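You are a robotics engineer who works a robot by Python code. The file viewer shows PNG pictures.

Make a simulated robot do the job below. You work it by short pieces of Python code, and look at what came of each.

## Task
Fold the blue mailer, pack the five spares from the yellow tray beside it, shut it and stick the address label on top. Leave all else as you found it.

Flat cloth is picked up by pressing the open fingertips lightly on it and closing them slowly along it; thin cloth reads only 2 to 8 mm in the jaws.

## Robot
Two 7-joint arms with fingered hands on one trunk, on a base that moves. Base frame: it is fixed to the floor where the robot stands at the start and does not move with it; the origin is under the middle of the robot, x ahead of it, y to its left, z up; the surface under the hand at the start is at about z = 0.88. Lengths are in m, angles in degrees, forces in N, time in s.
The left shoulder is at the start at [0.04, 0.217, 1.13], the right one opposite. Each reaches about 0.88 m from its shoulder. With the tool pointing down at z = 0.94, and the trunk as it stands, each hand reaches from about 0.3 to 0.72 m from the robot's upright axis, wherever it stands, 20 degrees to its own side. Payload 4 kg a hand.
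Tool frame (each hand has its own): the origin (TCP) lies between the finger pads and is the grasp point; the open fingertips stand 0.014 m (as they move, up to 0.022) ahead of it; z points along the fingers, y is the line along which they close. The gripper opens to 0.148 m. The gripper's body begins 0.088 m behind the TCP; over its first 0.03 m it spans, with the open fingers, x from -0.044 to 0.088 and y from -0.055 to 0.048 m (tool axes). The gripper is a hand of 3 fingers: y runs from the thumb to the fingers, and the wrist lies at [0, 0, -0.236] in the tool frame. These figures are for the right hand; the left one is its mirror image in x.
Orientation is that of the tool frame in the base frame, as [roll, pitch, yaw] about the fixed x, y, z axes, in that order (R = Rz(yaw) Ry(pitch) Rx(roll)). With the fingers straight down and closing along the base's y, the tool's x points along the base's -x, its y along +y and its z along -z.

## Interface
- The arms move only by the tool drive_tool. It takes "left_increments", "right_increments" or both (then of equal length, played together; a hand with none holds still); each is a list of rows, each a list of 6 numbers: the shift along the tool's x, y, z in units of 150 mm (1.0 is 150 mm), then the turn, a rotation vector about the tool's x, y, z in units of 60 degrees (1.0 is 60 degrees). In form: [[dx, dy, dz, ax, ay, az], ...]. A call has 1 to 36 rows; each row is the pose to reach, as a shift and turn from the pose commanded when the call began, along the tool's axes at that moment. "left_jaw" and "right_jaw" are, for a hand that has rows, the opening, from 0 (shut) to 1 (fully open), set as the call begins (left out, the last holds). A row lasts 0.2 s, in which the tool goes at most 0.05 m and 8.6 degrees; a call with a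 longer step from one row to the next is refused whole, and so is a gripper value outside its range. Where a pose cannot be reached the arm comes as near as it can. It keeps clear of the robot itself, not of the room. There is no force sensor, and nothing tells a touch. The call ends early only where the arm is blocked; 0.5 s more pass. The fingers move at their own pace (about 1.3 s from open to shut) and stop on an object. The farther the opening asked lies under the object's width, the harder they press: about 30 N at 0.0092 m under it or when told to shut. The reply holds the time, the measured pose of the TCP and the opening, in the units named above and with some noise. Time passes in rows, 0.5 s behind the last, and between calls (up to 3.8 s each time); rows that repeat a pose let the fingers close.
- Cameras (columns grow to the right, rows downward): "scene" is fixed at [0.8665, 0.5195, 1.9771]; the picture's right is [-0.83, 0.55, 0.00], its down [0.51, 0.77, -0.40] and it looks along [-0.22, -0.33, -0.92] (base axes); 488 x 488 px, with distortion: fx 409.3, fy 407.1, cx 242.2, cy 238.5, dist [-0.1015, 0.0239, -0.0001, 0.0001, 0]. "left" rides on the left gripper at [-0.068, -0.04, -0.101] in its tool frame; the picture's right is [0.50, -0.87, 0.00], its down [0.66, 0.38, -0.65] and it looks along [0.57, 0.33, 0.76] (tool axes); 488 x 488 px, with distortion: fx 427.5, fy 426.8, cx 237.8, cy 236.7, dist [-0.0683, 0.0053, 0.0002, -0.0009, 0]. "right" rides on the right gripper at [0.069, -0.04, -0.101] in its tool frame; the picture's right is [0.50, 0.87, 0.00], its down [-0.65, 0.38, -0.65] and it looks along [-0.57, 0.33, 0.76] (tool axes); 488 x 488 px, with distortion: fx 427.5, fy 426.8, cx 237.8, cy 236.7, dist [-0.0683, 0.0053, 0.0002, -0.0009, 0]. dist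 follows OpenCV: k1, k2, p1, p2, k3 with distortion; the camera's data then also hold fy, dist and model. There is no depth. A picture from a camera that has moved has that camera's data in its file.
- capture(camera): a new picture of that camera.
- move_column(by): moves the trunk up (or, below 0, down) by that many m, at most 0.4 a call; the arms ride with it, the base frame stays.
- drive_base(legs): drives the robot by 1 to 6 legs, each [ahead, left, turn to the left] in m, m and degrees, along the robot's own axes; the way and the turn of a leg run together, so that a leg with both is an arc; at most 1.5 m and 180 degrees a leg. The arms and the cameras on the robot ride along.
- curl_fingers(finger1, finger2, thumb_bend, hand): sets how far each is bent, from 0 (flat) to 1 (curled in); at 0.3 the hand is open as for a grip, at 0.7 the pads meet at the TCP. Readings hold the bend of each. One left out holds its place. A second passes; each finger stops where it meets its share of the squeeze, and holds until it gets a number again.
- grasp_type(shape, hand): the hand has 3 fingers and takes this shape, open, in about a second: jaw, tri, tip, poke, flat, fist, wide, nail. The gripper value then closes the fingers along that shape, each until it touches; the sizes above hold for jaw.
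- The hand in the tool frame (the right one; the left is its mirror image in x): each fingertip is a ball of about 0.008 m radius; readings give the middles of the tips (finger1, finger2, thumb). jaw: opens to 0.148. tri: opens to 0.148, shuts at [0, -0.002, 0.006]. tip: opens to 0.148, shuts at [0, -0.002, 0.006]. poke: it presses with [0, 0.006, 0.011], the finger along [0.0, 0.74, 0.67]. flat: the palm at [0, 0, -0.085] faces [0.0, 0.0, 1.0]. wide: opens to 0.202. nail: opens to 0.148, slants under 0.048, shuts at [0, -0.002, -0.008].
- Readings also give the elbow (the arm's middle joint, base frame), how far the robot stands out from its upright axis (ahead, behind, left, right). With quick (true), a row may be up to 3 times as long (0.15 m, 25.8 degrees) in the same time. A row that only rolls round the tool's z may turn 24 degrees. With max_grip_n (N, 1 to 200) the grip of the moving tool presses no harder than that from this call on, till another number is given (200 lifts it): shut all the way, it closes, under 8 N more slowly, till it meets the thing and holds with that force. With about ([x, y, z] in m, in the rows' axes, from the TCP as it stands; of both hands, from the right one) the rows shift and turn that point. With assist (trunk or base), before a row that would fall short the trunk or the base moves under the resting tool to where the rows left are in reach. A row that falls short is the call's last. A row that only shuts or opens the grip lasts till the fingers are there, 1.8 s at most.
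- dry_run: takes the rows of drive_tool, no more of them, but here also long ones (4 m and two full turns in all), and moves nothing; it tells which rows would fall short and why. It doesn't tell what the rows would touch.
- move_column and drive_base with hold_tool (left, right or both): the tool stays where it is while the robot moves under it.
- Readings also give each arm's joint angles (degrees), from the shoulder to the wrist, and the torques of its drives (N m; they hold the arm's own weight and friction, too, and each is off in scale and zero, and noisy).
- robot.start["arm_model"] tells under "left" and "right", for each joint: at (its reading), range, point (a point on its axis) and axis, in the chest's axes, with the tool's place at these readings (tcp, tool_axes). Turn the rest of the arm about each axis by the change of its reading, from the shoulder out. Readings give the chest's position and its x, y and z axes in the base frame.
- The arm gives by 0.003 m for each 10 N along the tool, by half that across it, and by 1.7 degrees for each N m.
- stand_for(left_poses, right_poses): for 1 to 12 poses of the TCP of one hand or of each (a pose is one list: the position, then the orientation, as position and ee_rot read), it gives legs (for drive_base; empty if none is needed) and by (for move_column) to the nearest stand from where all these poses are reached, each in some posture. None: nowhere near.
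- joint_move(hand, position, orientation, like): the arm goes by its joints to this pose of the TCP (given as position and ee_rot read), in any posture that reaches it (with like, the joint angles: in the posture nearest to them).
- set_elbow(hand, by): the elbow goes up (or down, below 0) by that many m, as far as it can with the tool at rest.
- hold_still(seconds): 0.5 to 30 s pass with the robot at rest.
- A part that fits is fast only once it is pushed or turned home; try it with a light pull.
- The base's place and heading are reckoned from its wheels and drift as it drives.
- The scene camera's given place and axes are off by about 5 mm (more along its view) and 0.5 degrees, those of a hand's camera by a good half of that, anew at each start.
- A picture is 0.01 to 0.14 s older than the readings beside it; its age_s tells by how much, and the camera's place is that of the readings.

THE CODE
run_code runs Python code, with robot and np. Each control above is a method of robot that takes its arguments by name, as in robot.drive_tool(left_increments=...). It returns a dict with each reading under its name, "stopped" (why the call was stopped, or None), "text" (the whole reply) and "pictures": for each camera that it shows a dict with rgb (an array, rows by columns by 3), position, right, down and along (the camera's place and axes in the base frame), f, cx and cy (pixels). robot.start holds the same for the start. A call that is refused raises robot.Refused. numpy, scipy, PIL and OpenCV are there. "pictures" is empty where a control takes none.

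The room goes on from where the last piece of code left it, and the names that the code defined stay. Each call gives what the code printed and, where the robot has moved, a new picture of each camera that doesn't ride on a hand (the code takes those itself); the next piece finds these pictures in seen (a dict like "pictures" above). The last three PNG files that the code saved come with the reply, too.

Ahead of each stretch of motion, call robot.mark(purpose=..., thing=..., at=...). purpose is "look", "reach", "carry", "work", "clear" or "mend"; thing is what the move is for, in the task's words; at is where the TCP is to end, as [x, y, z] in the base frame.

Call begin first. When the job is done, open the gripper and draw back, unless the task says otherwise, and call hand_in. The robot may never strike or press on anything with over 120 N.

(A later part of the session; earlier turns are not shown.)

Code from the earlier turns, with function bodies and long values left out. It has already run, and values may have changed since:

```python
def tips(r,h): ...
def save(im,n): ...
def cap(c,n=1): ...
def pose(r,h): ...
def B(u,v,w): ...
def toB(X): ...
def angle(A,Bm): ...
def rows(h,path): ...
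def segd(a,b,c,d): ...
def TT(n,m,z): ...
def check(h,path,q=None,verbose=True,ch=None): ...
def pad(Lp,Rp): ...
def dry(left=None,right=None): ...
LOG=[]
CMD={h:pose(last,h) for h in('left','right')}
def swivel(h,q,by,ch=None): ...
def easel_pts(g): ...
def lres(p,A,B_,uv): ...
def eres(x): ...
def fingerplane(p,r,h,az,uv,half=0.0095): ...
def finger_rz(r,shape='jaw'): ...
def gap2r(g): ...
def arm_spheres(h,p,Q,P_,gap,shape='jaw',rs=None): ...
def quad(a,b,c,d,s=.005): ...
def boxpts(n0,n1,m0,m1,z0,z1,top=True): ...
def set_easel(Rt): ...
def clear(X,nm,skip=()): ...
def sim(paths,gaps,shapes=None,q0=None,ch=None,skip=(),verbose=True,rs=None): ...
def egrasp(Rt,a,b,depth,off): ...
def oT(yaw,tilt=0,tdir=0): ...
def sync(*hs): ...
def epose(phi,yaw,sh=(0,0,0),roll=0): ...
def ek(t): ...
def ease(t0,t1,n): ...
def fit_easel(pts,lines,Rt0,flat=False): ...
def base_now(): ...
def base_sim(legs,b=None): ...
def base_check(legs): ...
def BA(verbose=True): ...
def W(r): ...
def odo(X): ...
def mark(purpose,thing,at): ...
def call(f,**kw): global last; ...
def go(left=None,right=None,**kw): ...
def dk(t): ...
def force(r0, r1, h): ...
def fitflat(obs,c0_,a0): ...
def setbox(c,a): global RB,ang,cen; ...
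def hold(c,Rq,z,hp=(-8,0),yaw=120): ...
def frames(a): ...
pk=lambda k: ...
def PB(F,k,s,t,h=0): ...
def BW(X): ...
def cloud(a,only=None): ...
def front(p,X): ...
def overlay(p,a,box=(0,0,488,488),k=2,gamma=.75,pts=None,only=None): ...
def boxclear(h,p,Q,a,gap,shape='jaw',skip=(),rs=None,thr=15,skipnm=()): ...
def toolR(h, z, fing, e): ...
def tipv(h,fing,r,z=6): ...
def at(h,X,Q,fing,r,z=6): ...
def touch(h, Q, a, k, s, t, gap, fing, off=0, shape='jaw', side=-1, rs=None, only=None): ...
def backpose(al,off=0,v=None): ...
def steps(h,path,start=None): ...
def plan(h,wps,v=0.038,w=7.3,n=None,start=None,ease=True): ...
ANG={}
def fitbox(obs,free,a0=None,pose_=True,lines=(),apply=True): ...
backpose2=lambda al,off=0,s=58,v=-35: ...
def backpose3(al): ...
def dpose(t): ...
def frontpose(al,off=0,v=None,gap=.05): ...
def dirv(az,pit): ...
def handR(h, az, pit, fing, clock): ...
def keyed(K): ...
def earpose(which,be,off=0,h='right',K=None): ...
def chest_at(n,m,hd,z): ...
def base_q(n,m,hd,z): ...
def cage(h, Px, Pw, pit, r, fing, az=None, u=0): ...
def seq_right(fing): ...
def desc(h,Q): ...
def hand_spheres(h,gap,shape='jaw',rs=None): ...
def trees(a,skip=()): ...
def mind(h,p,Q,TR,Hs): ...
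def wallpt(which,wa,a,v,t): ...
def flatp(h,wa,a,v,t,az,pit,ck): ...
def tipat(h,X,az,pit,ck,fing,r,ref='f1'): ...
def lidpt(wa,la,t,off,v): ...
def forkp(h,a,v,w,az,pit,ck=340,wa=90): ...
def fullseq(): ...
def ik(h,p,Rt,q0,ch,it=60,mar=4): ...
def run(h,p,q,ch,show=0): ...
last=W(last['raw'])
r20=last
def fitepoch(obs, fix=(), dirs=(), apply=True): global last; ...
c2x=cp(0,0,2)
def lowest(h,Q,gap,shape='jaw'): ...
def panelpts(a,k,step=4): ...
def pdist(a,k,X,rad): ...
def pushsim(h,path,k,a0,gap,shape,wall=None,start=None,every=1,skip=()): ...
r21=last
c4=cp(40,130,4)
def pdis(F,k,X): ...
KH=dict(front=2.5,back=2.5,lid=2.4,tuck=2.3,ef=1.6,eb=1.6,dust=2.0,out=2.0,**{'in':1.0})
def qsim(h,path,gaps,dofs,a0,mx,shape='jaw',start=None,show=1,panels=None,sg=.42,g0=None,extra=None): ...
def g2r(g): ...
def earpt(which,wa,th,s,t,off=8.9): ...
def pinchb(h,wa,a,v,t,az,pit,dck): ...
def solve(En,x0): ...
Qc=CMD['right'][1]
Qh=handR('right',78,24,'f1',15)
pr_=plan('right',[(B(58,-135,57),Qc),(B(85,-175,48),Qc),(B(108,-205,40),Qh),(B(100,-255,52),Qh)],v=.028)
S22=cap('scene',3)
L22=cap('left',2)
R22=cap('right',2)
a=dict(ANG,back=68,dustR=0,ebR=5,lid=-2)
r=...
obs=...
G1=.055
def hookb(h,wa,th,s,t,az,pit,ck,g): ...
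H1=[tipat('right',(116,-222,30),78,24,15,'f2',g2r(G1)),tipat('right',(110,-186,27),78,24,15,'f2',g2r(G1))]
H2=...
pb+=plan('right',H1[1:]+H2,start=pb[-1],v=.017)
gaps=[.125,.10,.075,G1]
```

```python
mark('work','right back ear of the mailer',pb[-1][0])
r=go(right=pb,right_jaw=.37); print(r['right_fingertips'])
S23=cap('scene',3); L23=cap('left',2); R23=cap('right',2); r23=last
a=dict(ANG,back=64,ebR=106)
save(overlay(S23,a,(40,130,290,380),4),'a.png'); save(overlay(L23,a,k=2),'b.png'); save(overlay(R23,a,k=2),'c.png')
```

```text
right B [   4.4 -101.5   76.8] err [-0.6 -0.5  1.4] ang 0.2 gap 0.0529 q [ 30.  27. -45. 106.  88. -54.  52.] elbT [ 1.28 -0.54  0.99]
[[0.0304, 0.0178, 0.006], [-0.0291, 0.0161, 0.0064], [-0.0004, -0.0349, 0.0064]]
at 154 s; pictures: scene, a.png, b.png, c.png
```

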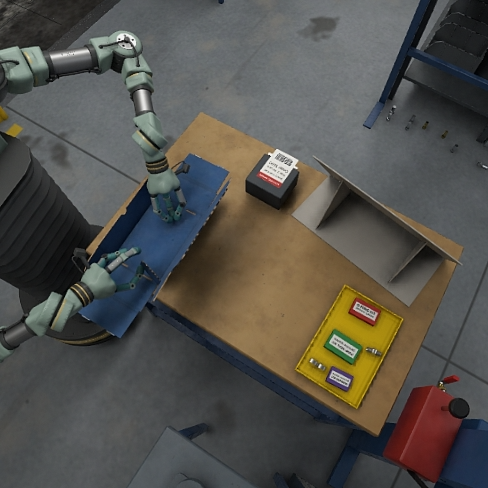

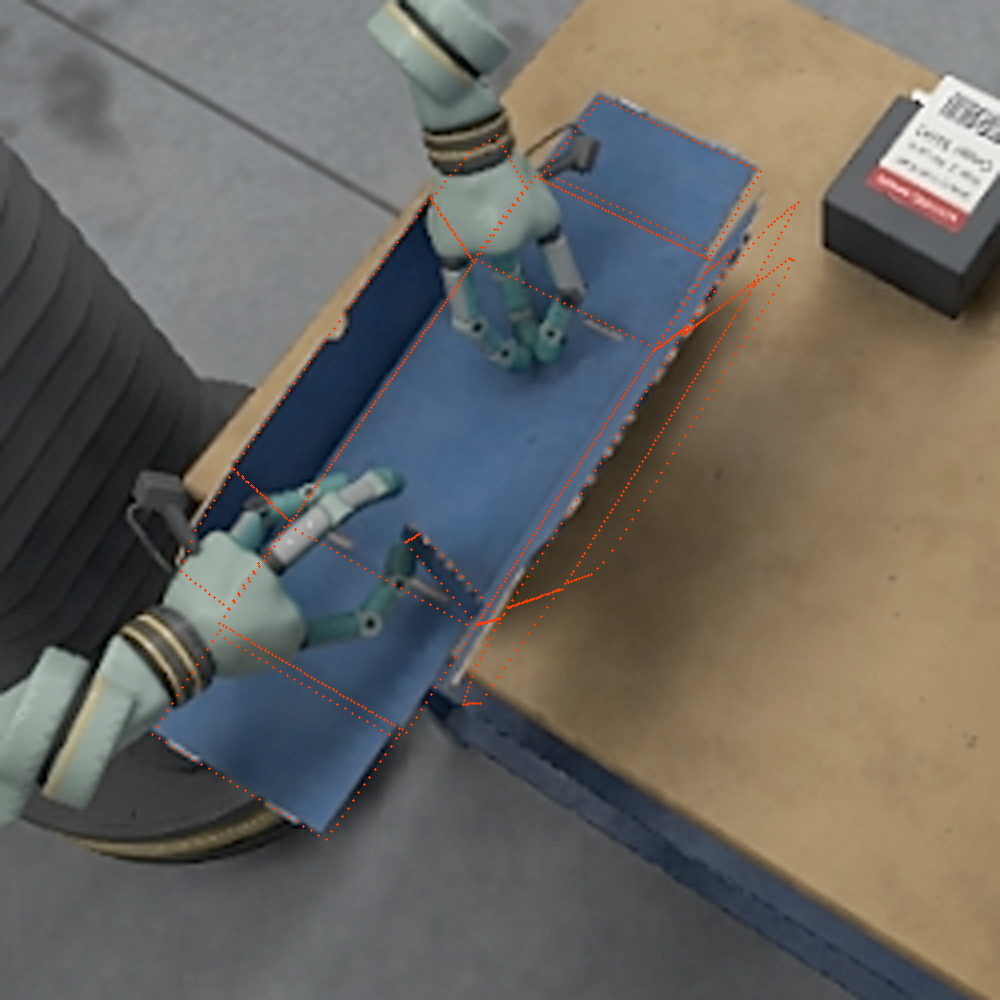

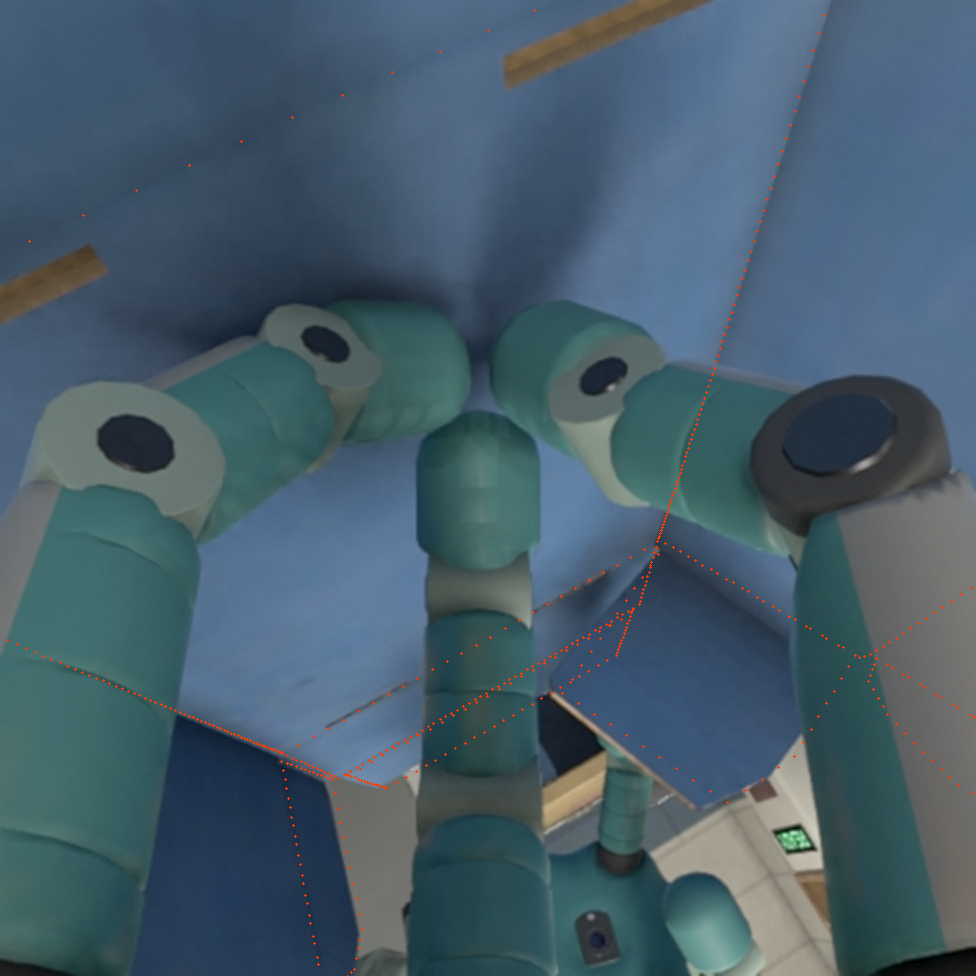

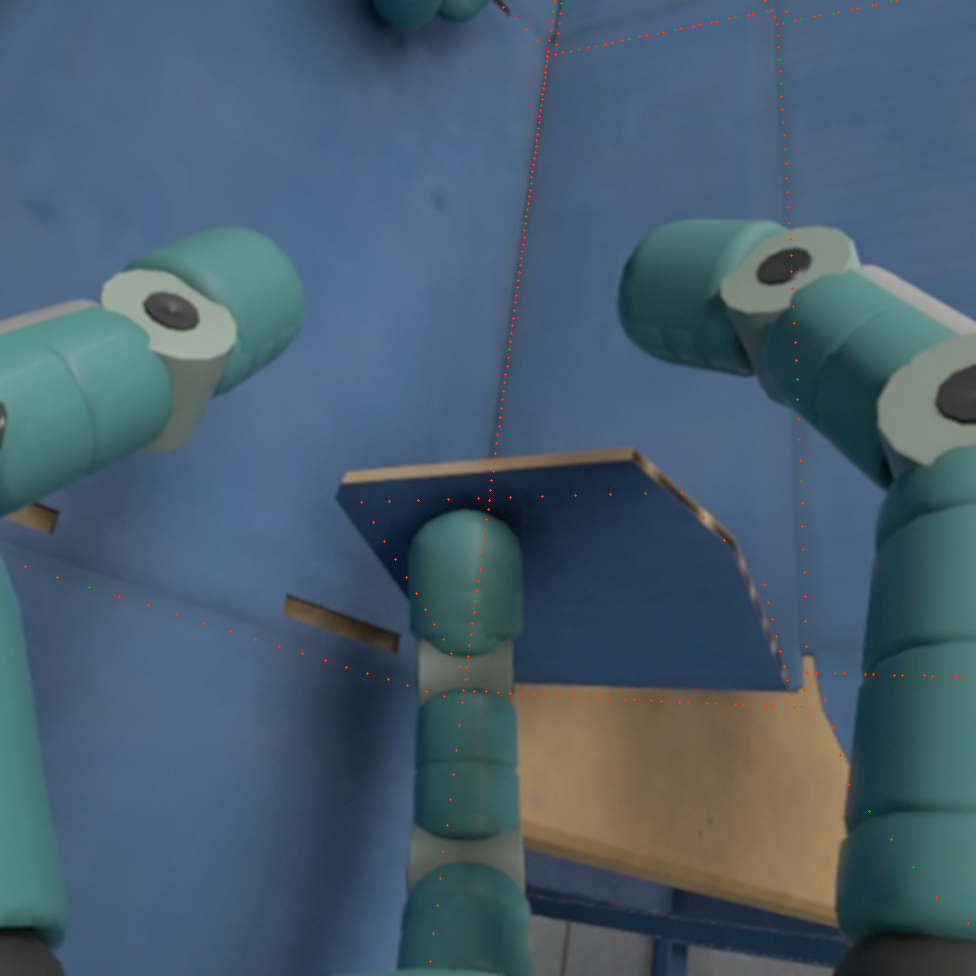

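```python
obs=[('ebR',75,3,R23,c2x(340,487)),('ebR',75,64.5,R23,c2x(634,455)),('ebR',48,76.5,R23,c2x(735,542)),('ebR',0,80.5,R23,c2x(790,690)),('base',26,-116.5,R23,c2x(287,604)),('base',59,-116.5,R23,c2x(397,643)),('base',-26,-116.5,R23,c2x(55,521)),('ebR',75,3,L23,c2x(550,692)),('ebR',75,64.5,L23,c2x(698,808)),('base',26,116.5,L23,c2x(505,74)),('base',-26,116.5,L23,c2x(99,258)),('dustR',74,122,S23,c4(456,684))]
fitbox(obs,['back','ebR'],dict(ANG,back=70,ebR=108))
F=frames(ANG); o,e1,e2,n=F['ebR']; X=toB(tips(last,'right')[1])-o; print('tip on ear',X@e1,X@e2,X@n)
H3=[hookb('right',wa,th,s,t,az,pit,12,G1) for wa,th,s,t,az,pit in((70,122,63,26,80,22),(69,136,63,25,82,22),(67,148,63,24,84,22),(65,158,63,24,85,22))]
pd=plan('right',H3,v=.013); print(len(pd))
for ke in(1.0,1.6,2.5):
    KH['eb']=ke; print(ke); qsim('right',pd,.053,['back','ebR'],ANG,dict(back=140,ebR=ANG['ebR']))
KH['eb']=1.6
```

```text
res [-2.4 -3.3  0.8 -0.1 -0.5  7.1 -1.1  4.5 -1.3  4.3  0.6  4.3 -0.9  5.5
 -2.7 -6.5  1.7 -2.1 -3.3 -7.  -5.1 -5.4 -1.   0.1] shift B [-0.8  1.4] turn -0.38 {'back': np.float64(68.9), 'ebR': np.float64(109.4)}
box T [ 0.7458 -0.349   0.8821] yaw T 93.29
tip on ear 65.61066184588216 31.72513399658211 -12.876884878472785
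6
1.0
0 [  6 -97  73] {'back': 64, 'ebR': 111} f2tip>ebR(66,23)0.9N | low 40
1 [  8 -86  69] {'back': 63, 'ebR': 121} f2tip>ebR(67,19)1.0N | low 36
2 [ 13 -76  67] {'back': 61, 'ebR': 131} f2tip>ebR(66,18)1.1N | low 34
3 [ 21 -68  64] {'back': 59, 'ebR': 141} f2tip>ebR(66,17)1.2N | low 31
4 [ 29 -61  62] {'back': 57, 'ebR': 150} f2tip>ebR(66,18)1.2N | low 28
5 [ 33 -59  60] {'back': 56, 'ebR': 154} f2tip>ebR(66,19)1.3N | low 27
1.6
0 [  6 -97  73] {'back': 62, 'ebR': 111} f2tip>ebR(67,21)1.5N | low 40
1 [  8 -86  69] {'back': 61, 'ebR': 120} f2tip>ebR(67,16)1.6N | low 36
2 [ 13 -76  67] {'back': 58, 'ebR': 130} f2tip>ebR(67,15)1.7N | low 34
3 [ 21 -68  64] {'back': 56, 'ebR': 140} f2tip>ebR(67,15)1.8N | low 31
4 [ 29 -61  62] {'back': 53, 'ebR': 149} f2tip>ebR(67,15)2.0N | low 28
5 [ 33 -59  60] {'back': 52, 'ebR': 153} f2tip>ebR(66,16)2.0N | low 27
2.5
0 [  6 -97  73] {'back': 60, 'ebR': 110} f2tip>ebR(68,18)2.3N | low 40
1 [  8 -86  69] {'back': 58, 'ebR': 120} f2tip>ebR(68,14)2.5N | low 36
2 [ 13 -76  67] {'back': 56, 'ebR': 130} f2tip>ebR(68,13)2.6N | low 34
3 [ 21 -68  64] {'back': 53, 'ebR': 139} f2tip>ebR(68,12)2.8N | low 31
4 [ 29 -61  62] {'back': 49, 'ebR': 148} f2tip>ebR(67,13)3.0N | low 28
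5 [ 33 -59  60] {'back': 47, 'ebR': 152} f2tip>ebR(67,13)3.1N | low 27
at 154 s; pictures: none, as the robot has not moved
```

```python
mark('work','right back ear of the mailer',pd[-1][0])
r0=last; r=go(right=pd)
S24=cap('scene',3); L24=cap('left',2); R24=cap('right',2); r24=last
a=dict(ANG,back=62,ebR=156)
save(overlay(S24,a,(40,130,290,380),4),'a.png'); save(overlay(L24,a,k=2),'b.png'); save(overlay(R24,a,k=2),'c.png')
```

```text
right B [ 33.8 -58.9  62.2] err [0.4 0.4 1.8] ang 0.1 gap 0.0531 q [ 37.  19. -48.  90. 100. -57.  38.] elbT [ 1.23 -0.51  1.  ]
at 156 s; pictures: scene, a.png, b.png, c.png
```

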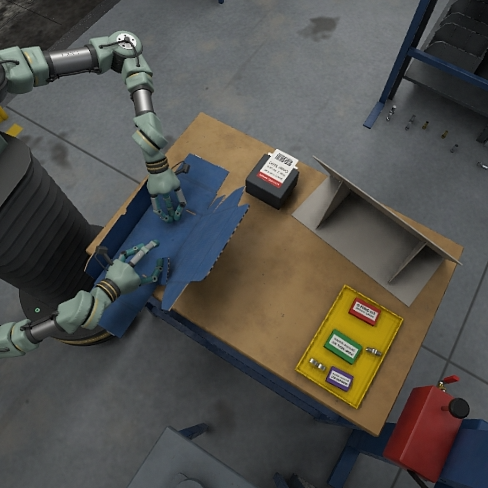

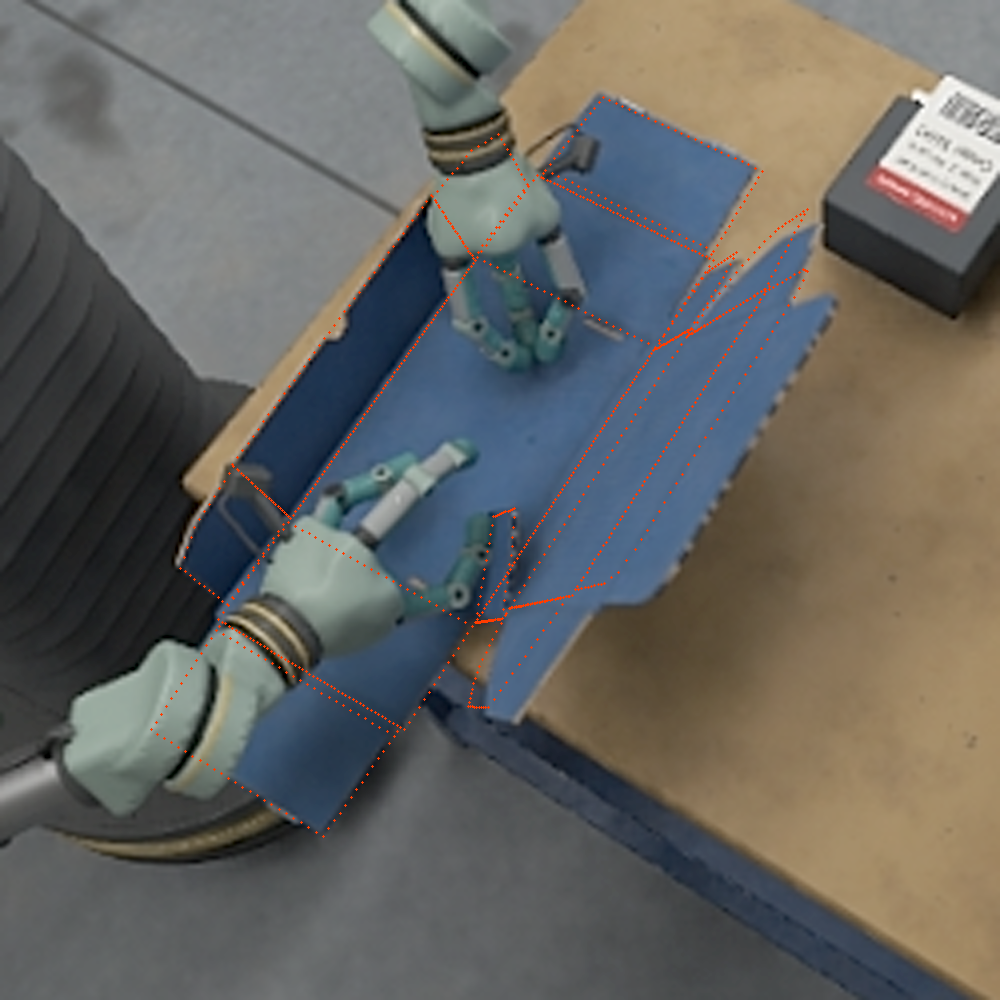

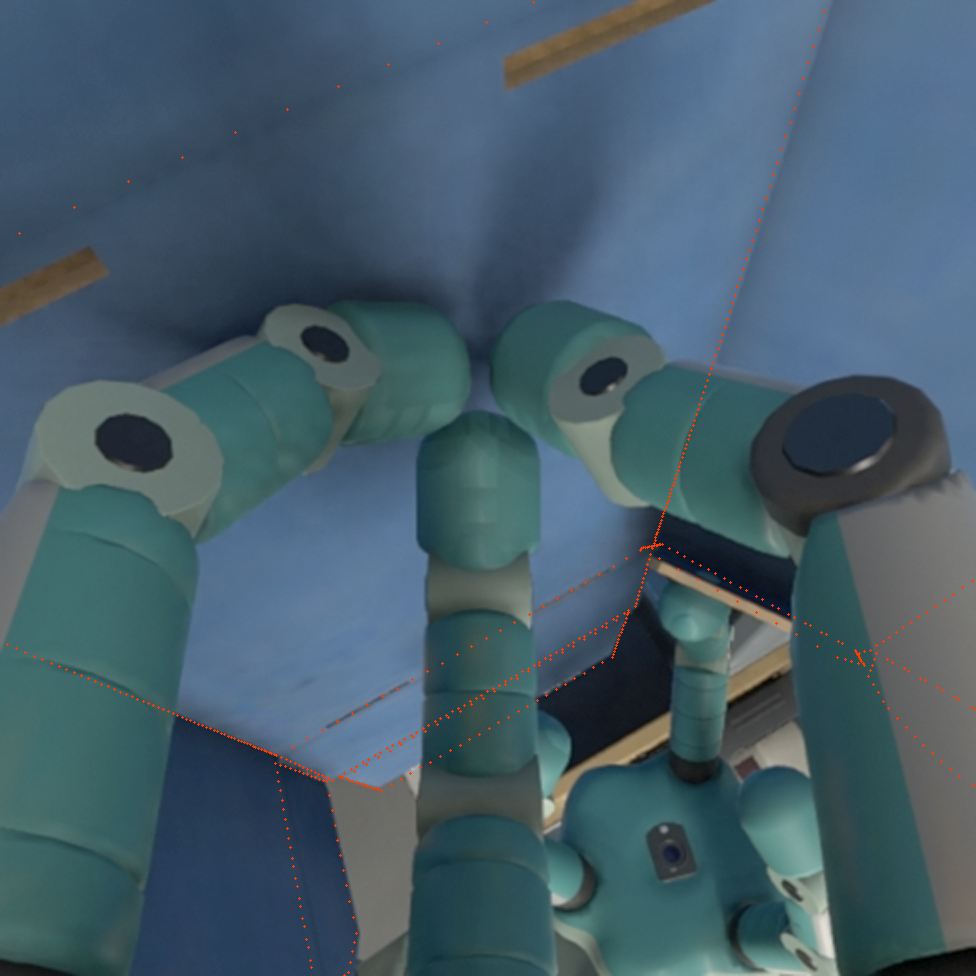

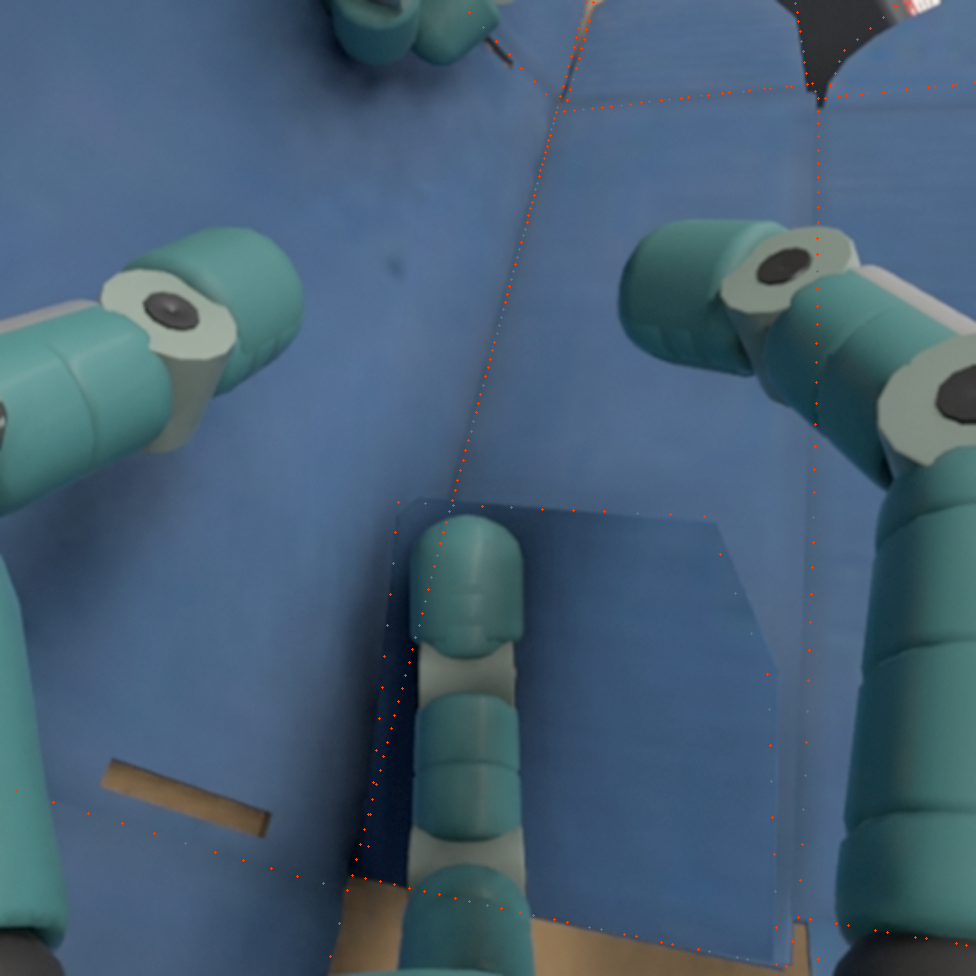

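```python
ANG.update(back=58.5,ebR=156,lid=-2,outR=0)
pl_=pose(last,'left'); print(toB(pl_[0]))
for fold in(25,30,35,40,45):
    print(fold,boxclear('left',*pl_,dict(ANG,back=93,lid=fold,tuck=3),.006,skip=('base','outL'),thr=25))
G2=.074
def lidh(h,wa,la,t,off,v,az=70,pit=10,ck=0): return tipat(h,lidpt(wa,la,t,off,v),az,pit,ck,'f2',g2r(G2))
HR=[hookb('right',wa,th,s,t,az,22,12,G1) for wa,th,s,t,az in((62,165,63,24,86),)]
pe=plan('right',HR,n=2); pe+=plan('right',[hookb('right',wa,th,s,t,az,22,12,G1) for wa,th,s,t,az in((62,140,62,24,84),(62,112,60,26,82),(62,84,58,28,80))]+[(B(45,-215,95),handR('right',76,18,'f1',8)),lidh('right',57,-2,165,28,-228)],start=pe[-1],v=.034)
print(len(pe)); a1,m1=qsim('right',pe,[.053]*3+[.053,.06,G2],['back','ebR'],ANG,dict(back=140,ebR=156))
for p in pe: print(boxclear('right',*p,a1,G2,skip=('ebR',),thr=20),end=' / ')
dry(right=pe)
```

```text
[ 7.34277732 74.35328647 18.22380682]
25 efL:24body
30 efL:24body
35 tuck:17wrist efL:24body dustL:19wrist
40 lid:16wrist tuck:7wrist efL:24body dustL:10wrist
45 lid:9wrist tuck:1wrist efL:24body dustL:3wrist
16
0 [ 37 -58  59] {'back': 50, 'ebR': 156} f2tip>ebR(66,16)2.0N | low 26
1 [ 41 -56  58] {'back': 47, 'ebR': 159} f2tip>ebR(66,17)2.2N | low 25
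2 [ 29 -64  64] {'back': 47, 'ebR': 146} f2tip>ebR(67,13)1.4N | low 31
3 [ 16 -88  74] {'back': 47, 'ebR': 121} f2tip>ebR(66,11)0.8N | low 41
4 [  14 -116   76] {'back': 49, 'ebR': 94} f2tip>ebR(60,12)0.2N | low 41
5 [  20 -146   78] {'back': 50, 'ebR': 85}  | low 39
6 [  26 -179   83] {'back': 51, 'ebR': 85}  | low 45
7 [  36 -206   90] {'back': 51, 'ebR': 84}  | low 52
8 [  53 -219   99] {'back': 52, 'ebR': 84}  | low 62
9 [  72 -228  110] {'back': 52, 'ebR': 83}  | low 73
10 [  91 -235  124] {'back': 52, 'ebR': 83}  | low 88
11 [ 113 -239  140] {'back': 53, 'ebR': 82}  | low 105
12 [ 137 -239  159] {'back': 53, 'ebR': 82}  | low 125
13 [ 163 -234  181] {'back': 54, 'ebR': 82}  | low 147
14 [ 192 -223  203] {'back': 54, 'ebR': 81}  | low 170
15 [ 204 -216  213] {'back': 54, 'ebR': 81}  | low 180
back:14f2 / base:19f2 back:9f2 /  /  /  /  /  /  /  /  /  /  /  /  /  /  / DRY: ok
at 156 s; pictures: scene
```

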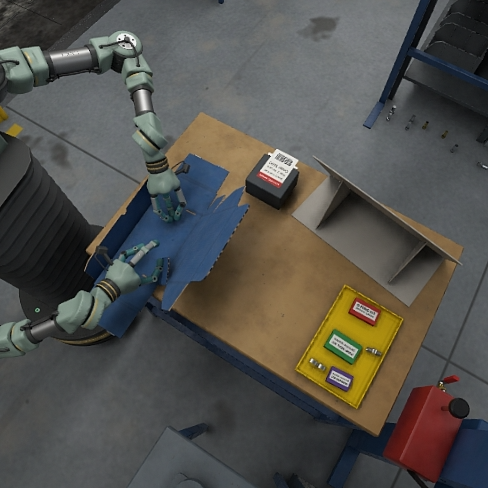

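```python
pe=plan('right',[hookb('right',wa,th,s,t,az,22,12,G1) for wa,th,s,t,az in((60,138,62,22,84),(60,112,60,24,82),(60,84,58,26,80))]+[(B(45,-215,95),handR('right',76,18,'f1',8)),lidh('right',57,-2,165,28,-228)],v=.036)
mark('reach','lid of the mailer',pe[-1][0])
r=go(right=pe)
S25=cap('scene',3); L25=cap('left',2); R25=cap('right',2); r25=last
a=dict(ANG,back=58,ebR=86)
save(overlay(S25,a,(40,130,290,380),4),'a.png'); save(overlay(L25,a,k=2),'b.png'); save(overlay(R25,a,k=2),'c.png')
```

```text
right B [ 205.6 -214.   213.5] err [1.2 2.1 0.7] ang 0.4 gap 0.0536 q [ 50.  26. -32.  72. 122. -63.  18.] elbT [ 1.27 -0.45  1.08]
at 159 s; pictures: scene, a.png, b.png, c.png
```

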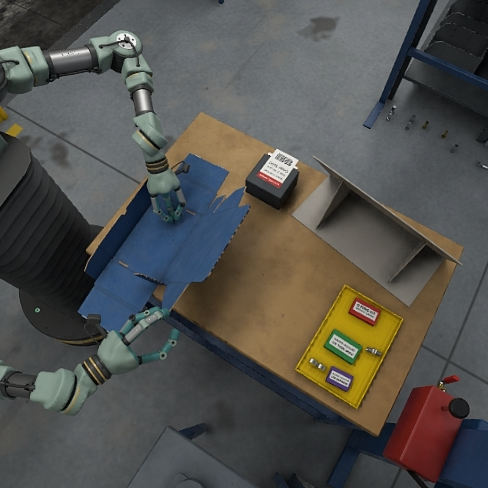

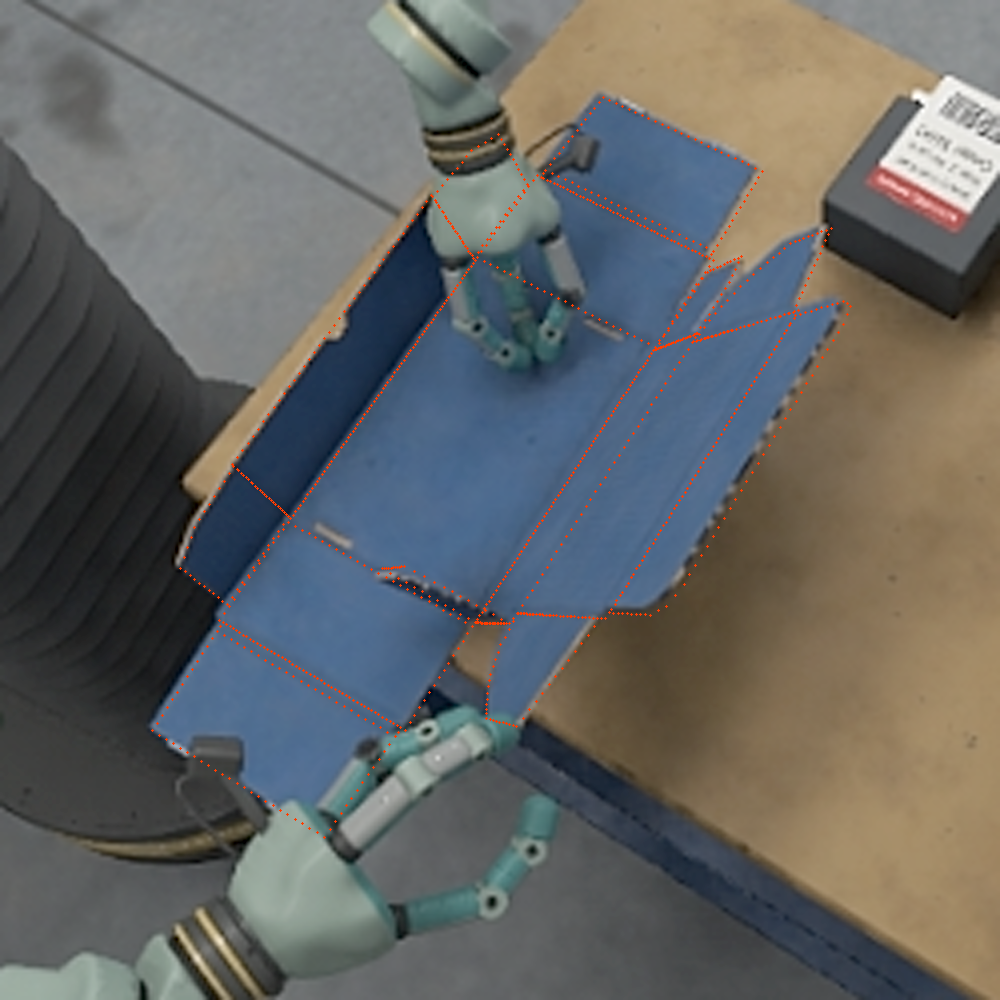

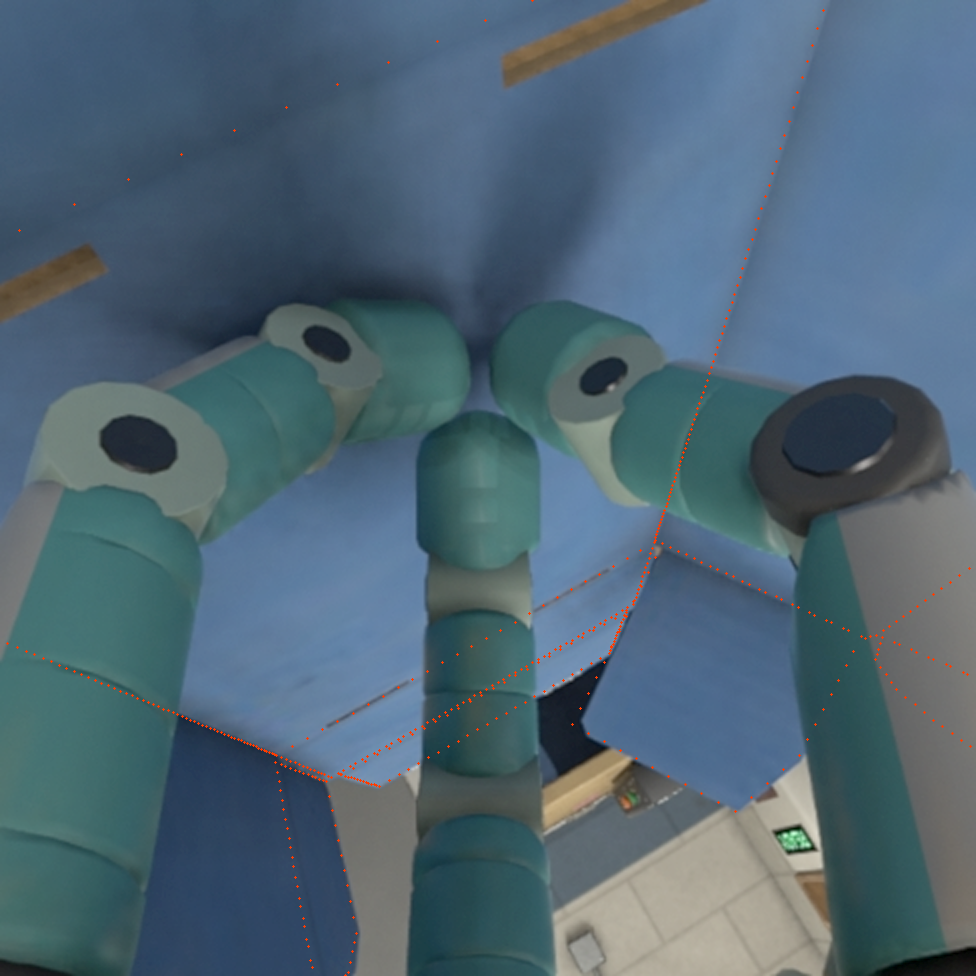

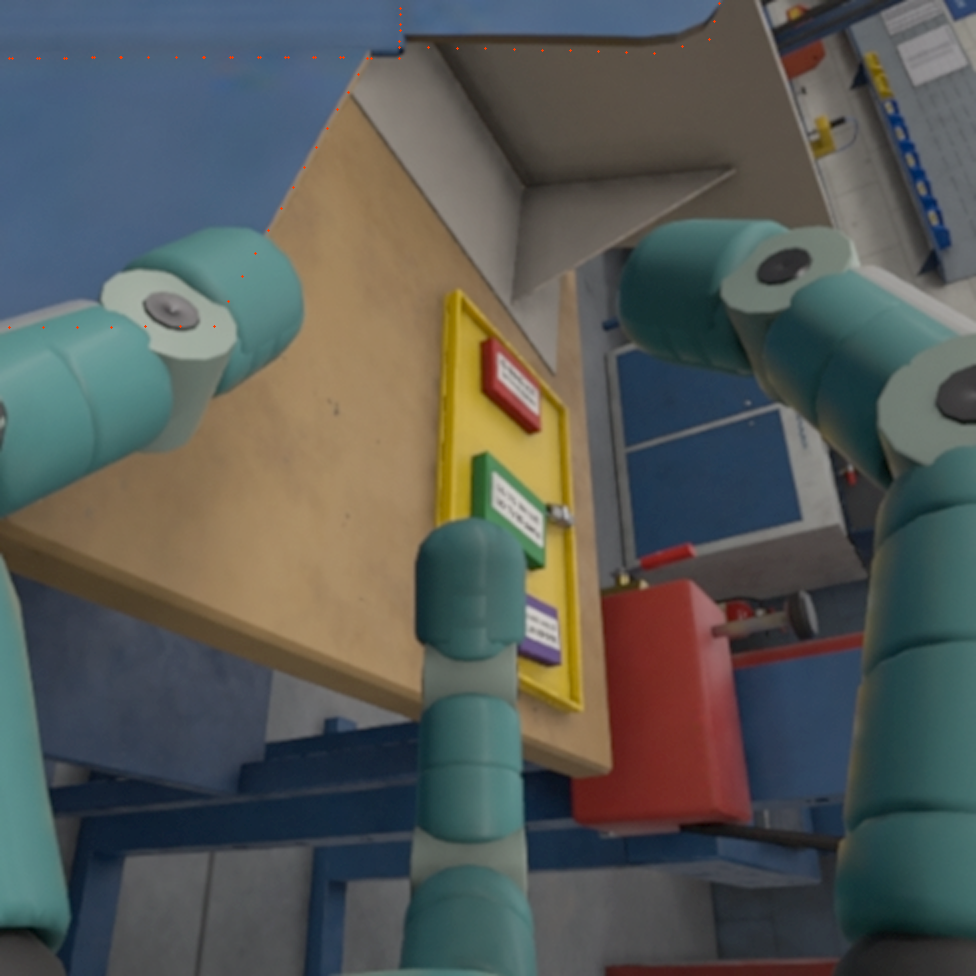

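```python
ANG.update(back=59,ebR=86,lid=-2)
KL=[(59,-2,26,-150,70,0),(59,-2,22,-88,70,0),(62,-2,9,-84,70,0),(75,0,9,-84,72,-8),(90,3,9,-84,74,-16),(92,14,9,-84,76,-24),(92,27,9,-84,78,-32),(92,38,9,-84,80,-38)]
W_=[lidh('right',wa,la,166,off,v,az,10,ck) for wa,la,off,v,az,ck in KL]
pf=plan('right',W_[:2]); pf+=plan('right',W_[2:],start=pf[-1],v=.032); print(len(pf))
def lspheres(h,gap=.006,shape='jaw',ps=None):
    p,Q=ps or pose(last,h); Hs,_=hand_spheres(h,gap,shape); return np.c_[toB(p+Hs[:,:3]@Q.T),Hs[:,3]*1000]
LX=lspheres('left'); LX=LX[LX[:,2]>30]
a1,m1=qsim('right',pf,[.06,G2],['back','lid','tuck','ebR','dustR'],ANG,dict(back=140,ebR=156),g0=.053,extra=LX,panels=['back','lid','tuck','ebR','dustR','dustL','front','efR'])
dry(right=pf); sim({'right':pf},{'right':G2})
```

```text
17
0 [ 203 -202  215] {'back': 59, 'lid': -2, 'tuck': 0, 'ebR': 85, 'dustR': 0}  | low 184
1 [ 200 -173  218] {'back': 59, 'lid': -2, 'tuck': 0, 'ebR': 84, 'dustR': 0}  | low 185
2 [ 197 -144  220] {'back': 59, 'lid': -3, 'tuck': 0, 'ebR': 83, 'dustR': 0}  | low 187
3 [ 195 -115  221] {'back': 59, 'lid': -3, 'tuck': 0, 'ebR': 82, 'dustR': 0}  | low 188
4 [194 -88 222] {'back': 59, 'lid': -3, 'tuck': 0, 'ebR': 82, 'dustR': 0}  | low 189
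5 [193 -76 223] {'back': 59, 'lid': -3, 'tuck': 0, 'ebR': 82, 'dustR': 0}  | low 189
6 [182 -74 231] {'back': 61, 'lid': -3, 'tuck': 0, 'ebR': 81, 'dustR': 0} f2>tuck(12,-108)0.1N | low 198
7 [156 -71 244] {'back': 67, 'lid': -3, 'tuck': 0, 'ebR': 81, 'dustR': 0} f2>tuck(12,-106)0.1N | low 209
8 [128 -73 253] {'back': 73, 'lid': -2, 'tuck': 0, 'ebR': 81, 'dustR': 0} f2>tuck(13,-107)0.2N | low 216
9 [100 -74 258] {'back': 78, 'lid': 0, 'tuck': 0, 'ebR': 80, 'dustR': 0} f2>tuck(12,-107)0.2N | low 218
10 [ 71 -74 260] {'back': 82, 'lid': 4, 'tuck': 0, 'ebR': 80, 'dustR': 0} f2>tuck(11,-92)0.2N | low 218
11 [ 42 -75 262] {'back': 86, 'lid': 8, 'tuck': 0, 'ebR': 80, 'dustR': 0} f2>tuck(12,-92)0.2N | low 218
12 [ 14 -77 258] {'back': 87, 'lid': 15, 'tuck': 0, 'ebR': 80, 'dustR': 0} f2>tuck(14,-92)0.2N | low 211
13 [-13 -78 248] {'back': 90, 'lid': 20, 'tuck': 0, 'ebR': 80, 'dustR': 0} f2>tuck(14,-92)0.2N | low 198
14 [-39 -80 235] {'back': 92, 'lid': 26, 'tuck': 0, 'ebR': 79, 'dustR': 0} f2>tuck(13,-92)0.2N ebR>outR 0.2N | low 181
15 [-61 -82 219] {'back': 92, 'lid': 35, 'tuck': 0, 'ebR': 79, 'dustR': 0} f2tip>tuck(12,-84)0.2N ebR>outR 0.2N | low 163
16 [-69 -83 211] {'back': 92, 'lid': 38, 'tuck': 0, 'ebR': 79, 'dustR': 0} f2tip>tuck(12,-84)0.3N ebR>outR 0.3N | low 154
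DRY: ok
right 17 rows err 0.0000 q [ 30.  28. -42. 129.  79. -53.  24.] elb [ 1.29 -0.54  0.99] wr [ 1.06 -0.44  1.13]
at 159 s; pictures: scene
```

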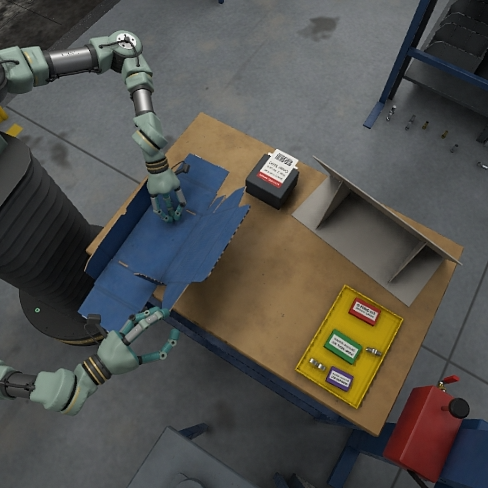

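```python
mark('work','lid and back wall of the mailer',pf[-1][0])
r=go(right=pf,right_jaw=.51)
S26=cap('scene',3); L26=cap('left',2); R26=cap('right',2); r26=last
a=dict(ANG,back=92,lid=38)
save(overlay(S26,a,(40,130,290,380),4),'a.png'); save(overlay(L26,a,k=2),'b.png'); save(overlay(R26,a,k=2),'c.png')
```

```text
right B [-67.8 -83.4 210.8] err [ 1.5 -0.4 -0.3] ang 0.4 gap 0.0746 q [ 35.  31. -48. 129.  76. -47.  26.] elbT [ 1.3  -0.52  1.02]
at 163 s; pictures: scene, a.png, b.png, c.png
```

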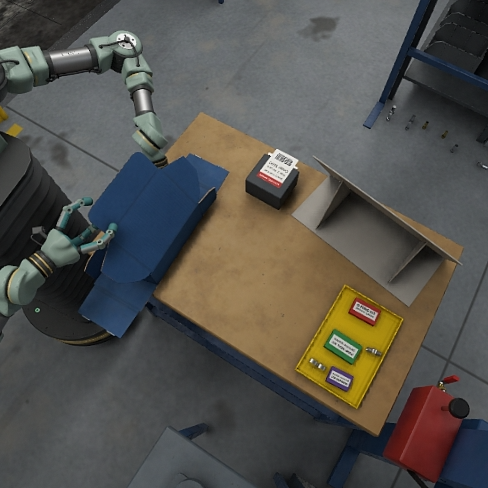

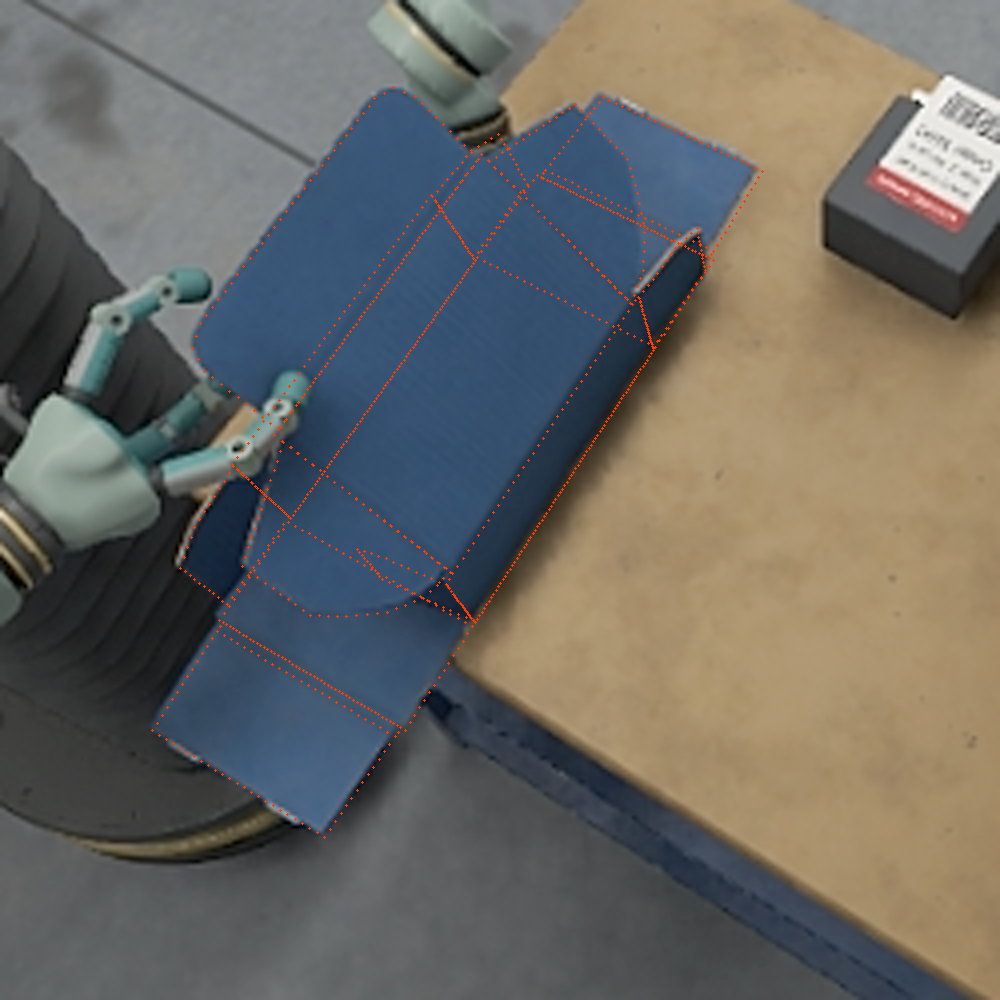

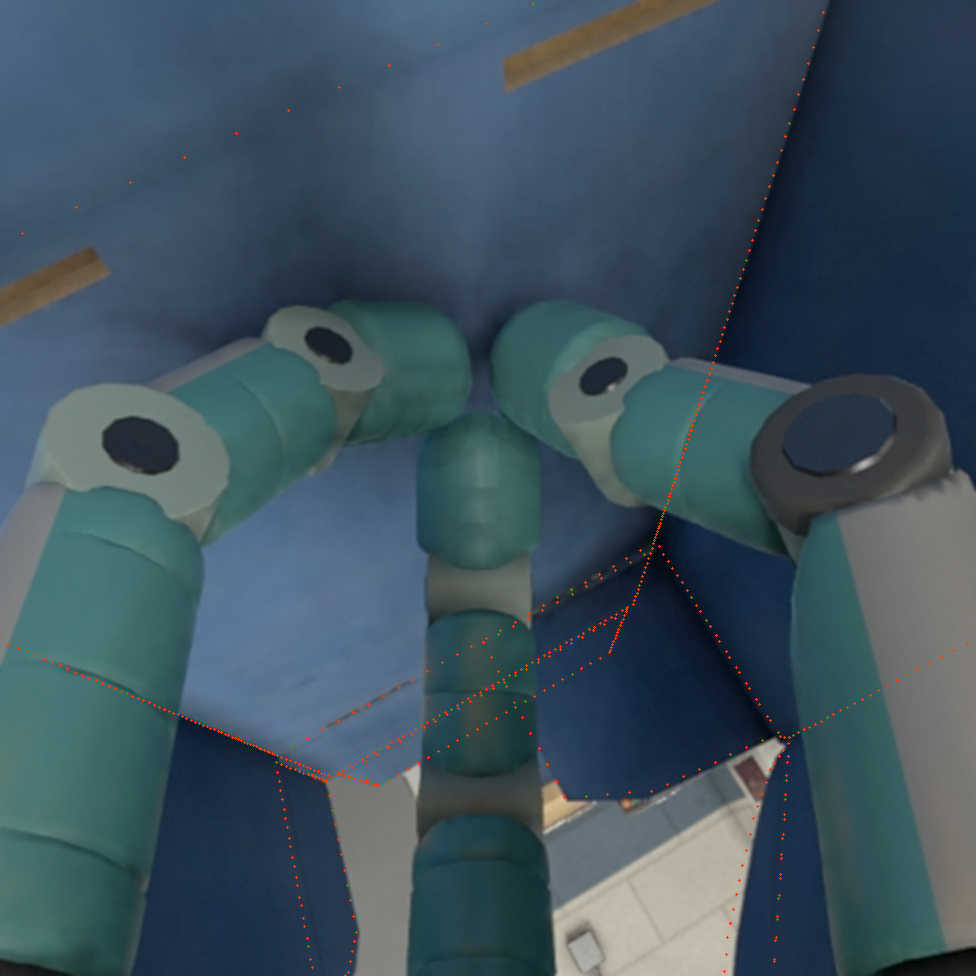

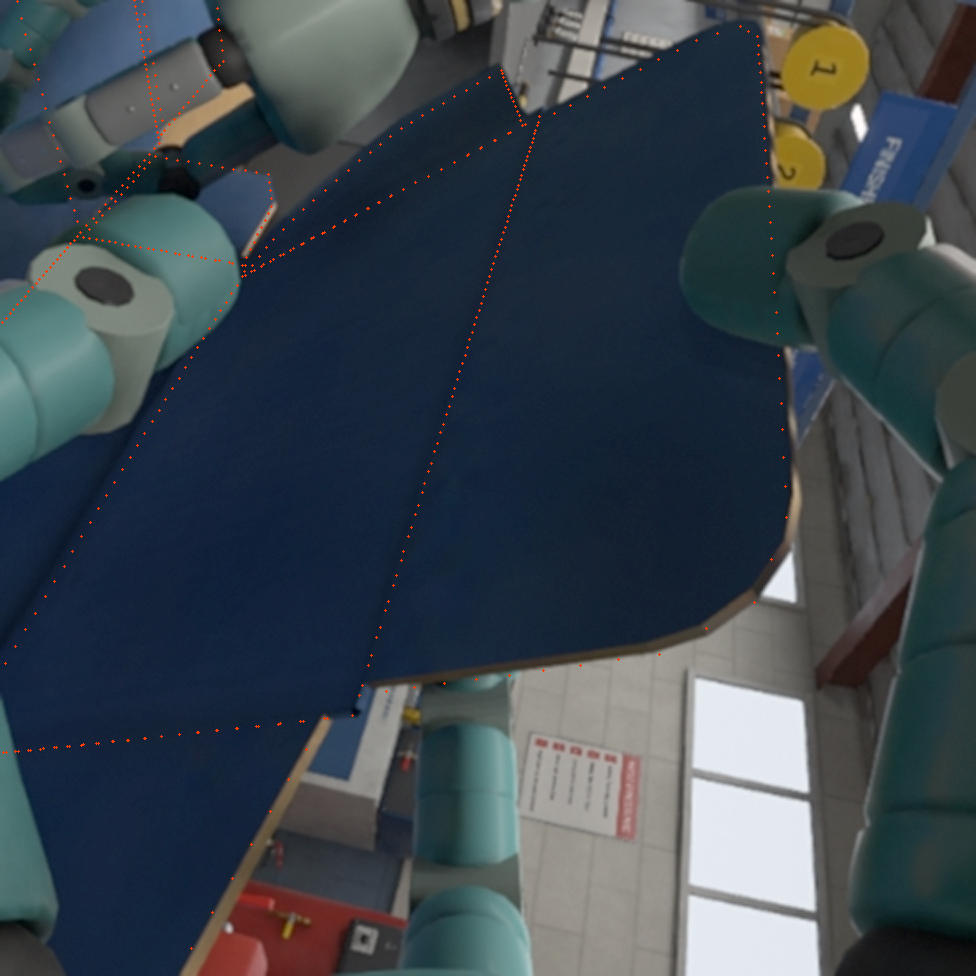

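```python
ANG.update(back=92,lid=38)
G3=.098
def hookf(h,wa,th,s,t,az,pit,ck=10,g=G3): return tipat(h,earpt('f',wa,th,s,t),az,pit,ck,'f2',g2r(g))
pg_=plan('right',[lidh('right',90,26,166,9,-88,77,10,-30),lidh('right',80,16,166,9,-98,75,10,-16),lidh('right',79,15,166,14,-150,75,10,-14),lidh('right',79,15,166,14,-222,76,12,-8)],v=.036)
F0=tipat('right',(-116,-186,30),66,24,10,'f2',g2r(G3))
pg2=plan('right',[(B(-60,-250,190),handR('right',74,18,'f1',0)),tipat('right',(-120,-215,50),68,24,10,'f2',g2r(G3)),F0],start=pg_[-1]); print(len(pg_),len(pg2))
A1=dict(ANG,back=81,lid=20)
for p in pg2: print(boxclear('right',*p,A1,G3,thr=25),end=' / ')
dry(right=pg_+pg2)
KF2=[(78,5,63,26,66),(80,20,62,26,67),(80,35,62,27,68),(80,50,62,28,70),(80,65,62,28,72),(80,80,62,28,74),(79,95,62,28,76),(77,110,63,27,78),(75,124,63,26,80),(73,137,63,25,82),(71,149,63,24,84),(69,160,63,24,85)]
ph=plan('right',[hookf('right',wa,th,s,t,az,24) for wa,th,s,t,az in KF2],start=F0,v=.017); print(len(ph))
a1,m1=qsim('right',ph,G3,['front','efR','ebR'],A1,dict(front=150,ebR=165),start=F0)
for p in ph: print(boxclear('right',*p,dict(a1,front=78),G3,skip=('efR',),thr=15),end=' / ')
sim({'right':pg_+pg2+ph},{'right':G3})
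```

```text
9 11
 /  /  /  /  /  /  /  / efR:23f2tip / efR:21f2tip / efR:19f2 / DRY: ok
14
0 [-145 -158   64] {'front': 76, 'efR': 0, 'ebR': 86}  | low 19
1 [-131 -157   61] {'front': 76, 'efR': 1, 'ebR': 86} f2tip>efR(64,28)0.5N | low 17
2 [-116 -156   62] {'front': 77, 'efR': 14, 'ebR': 86} f2tip>efR(62,25)0.7N | low 18
3 [-102 -154   66] {'front': 77, 'efR': 28, 'ebR': 85} f2tip>efR(62,25)0.9N | low 21
4 [ -89 -148   69] {'front': 77, 'efR': 42, 'ebR': 85} f2tip>efR(63,26)0.7N | low 25
5 [ -78 -139   72] {'front': 77, 'efR': 57, 'ebR': 85} f2tip>efR(63,26)0.9N | low 28
6 [ -70 -126   74] {'front': 77, 'efR': 71, 'ebR': 85} f2tip>efR(63,25)1.1N | low 29
7 [ -64 -113   75] {'front': 77, 'efR': 86, 'ebR': 85} f2tip>efR(63,25)1.3N | low 31
8 [-64 -98  76] {'front': 77, 'efR': 100, 'ebR': 85} f2tip>efR(63,26)1.5N | low 32
9 [-68 -84  77] {'front': 75, 'efR': 114, 'ebR': 85} f2tip>efR(64,25)1.6N | low 32
10 [-76 -71  76] {'front': 72, 'efR': 128, 'ebR': 85} f2tip>efR(64,23)1.8N | low 32
11 [-86 -61  74] {'front': 69, 'efR': 141, 'ebR': 85} f2tip>efR(64,22)1.9N | low 29
12 [-98 -53  71] {'front': 66, 'efR': 153, 'ebR': 85} f2tip>efR(64,21)2.1N | low 27
13 [-103  -51   70] {'front': 64, 'efR': 157, 'ebR': 84} f2tip>efR(64,21)2.1N | low 25
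 /  /  /  /  /  /  /  /  /  /  /  /  / front:12f2 / right 34 rows err 0.0150 q [ 29.  26. -57. 119.  72. -53.  65.] elb [ 1.27 -0.55  0.98] wr [ 1.02 -0.46  1.05]
   r-table 27 f2tip@33
at 163 s; pictures: scene
```

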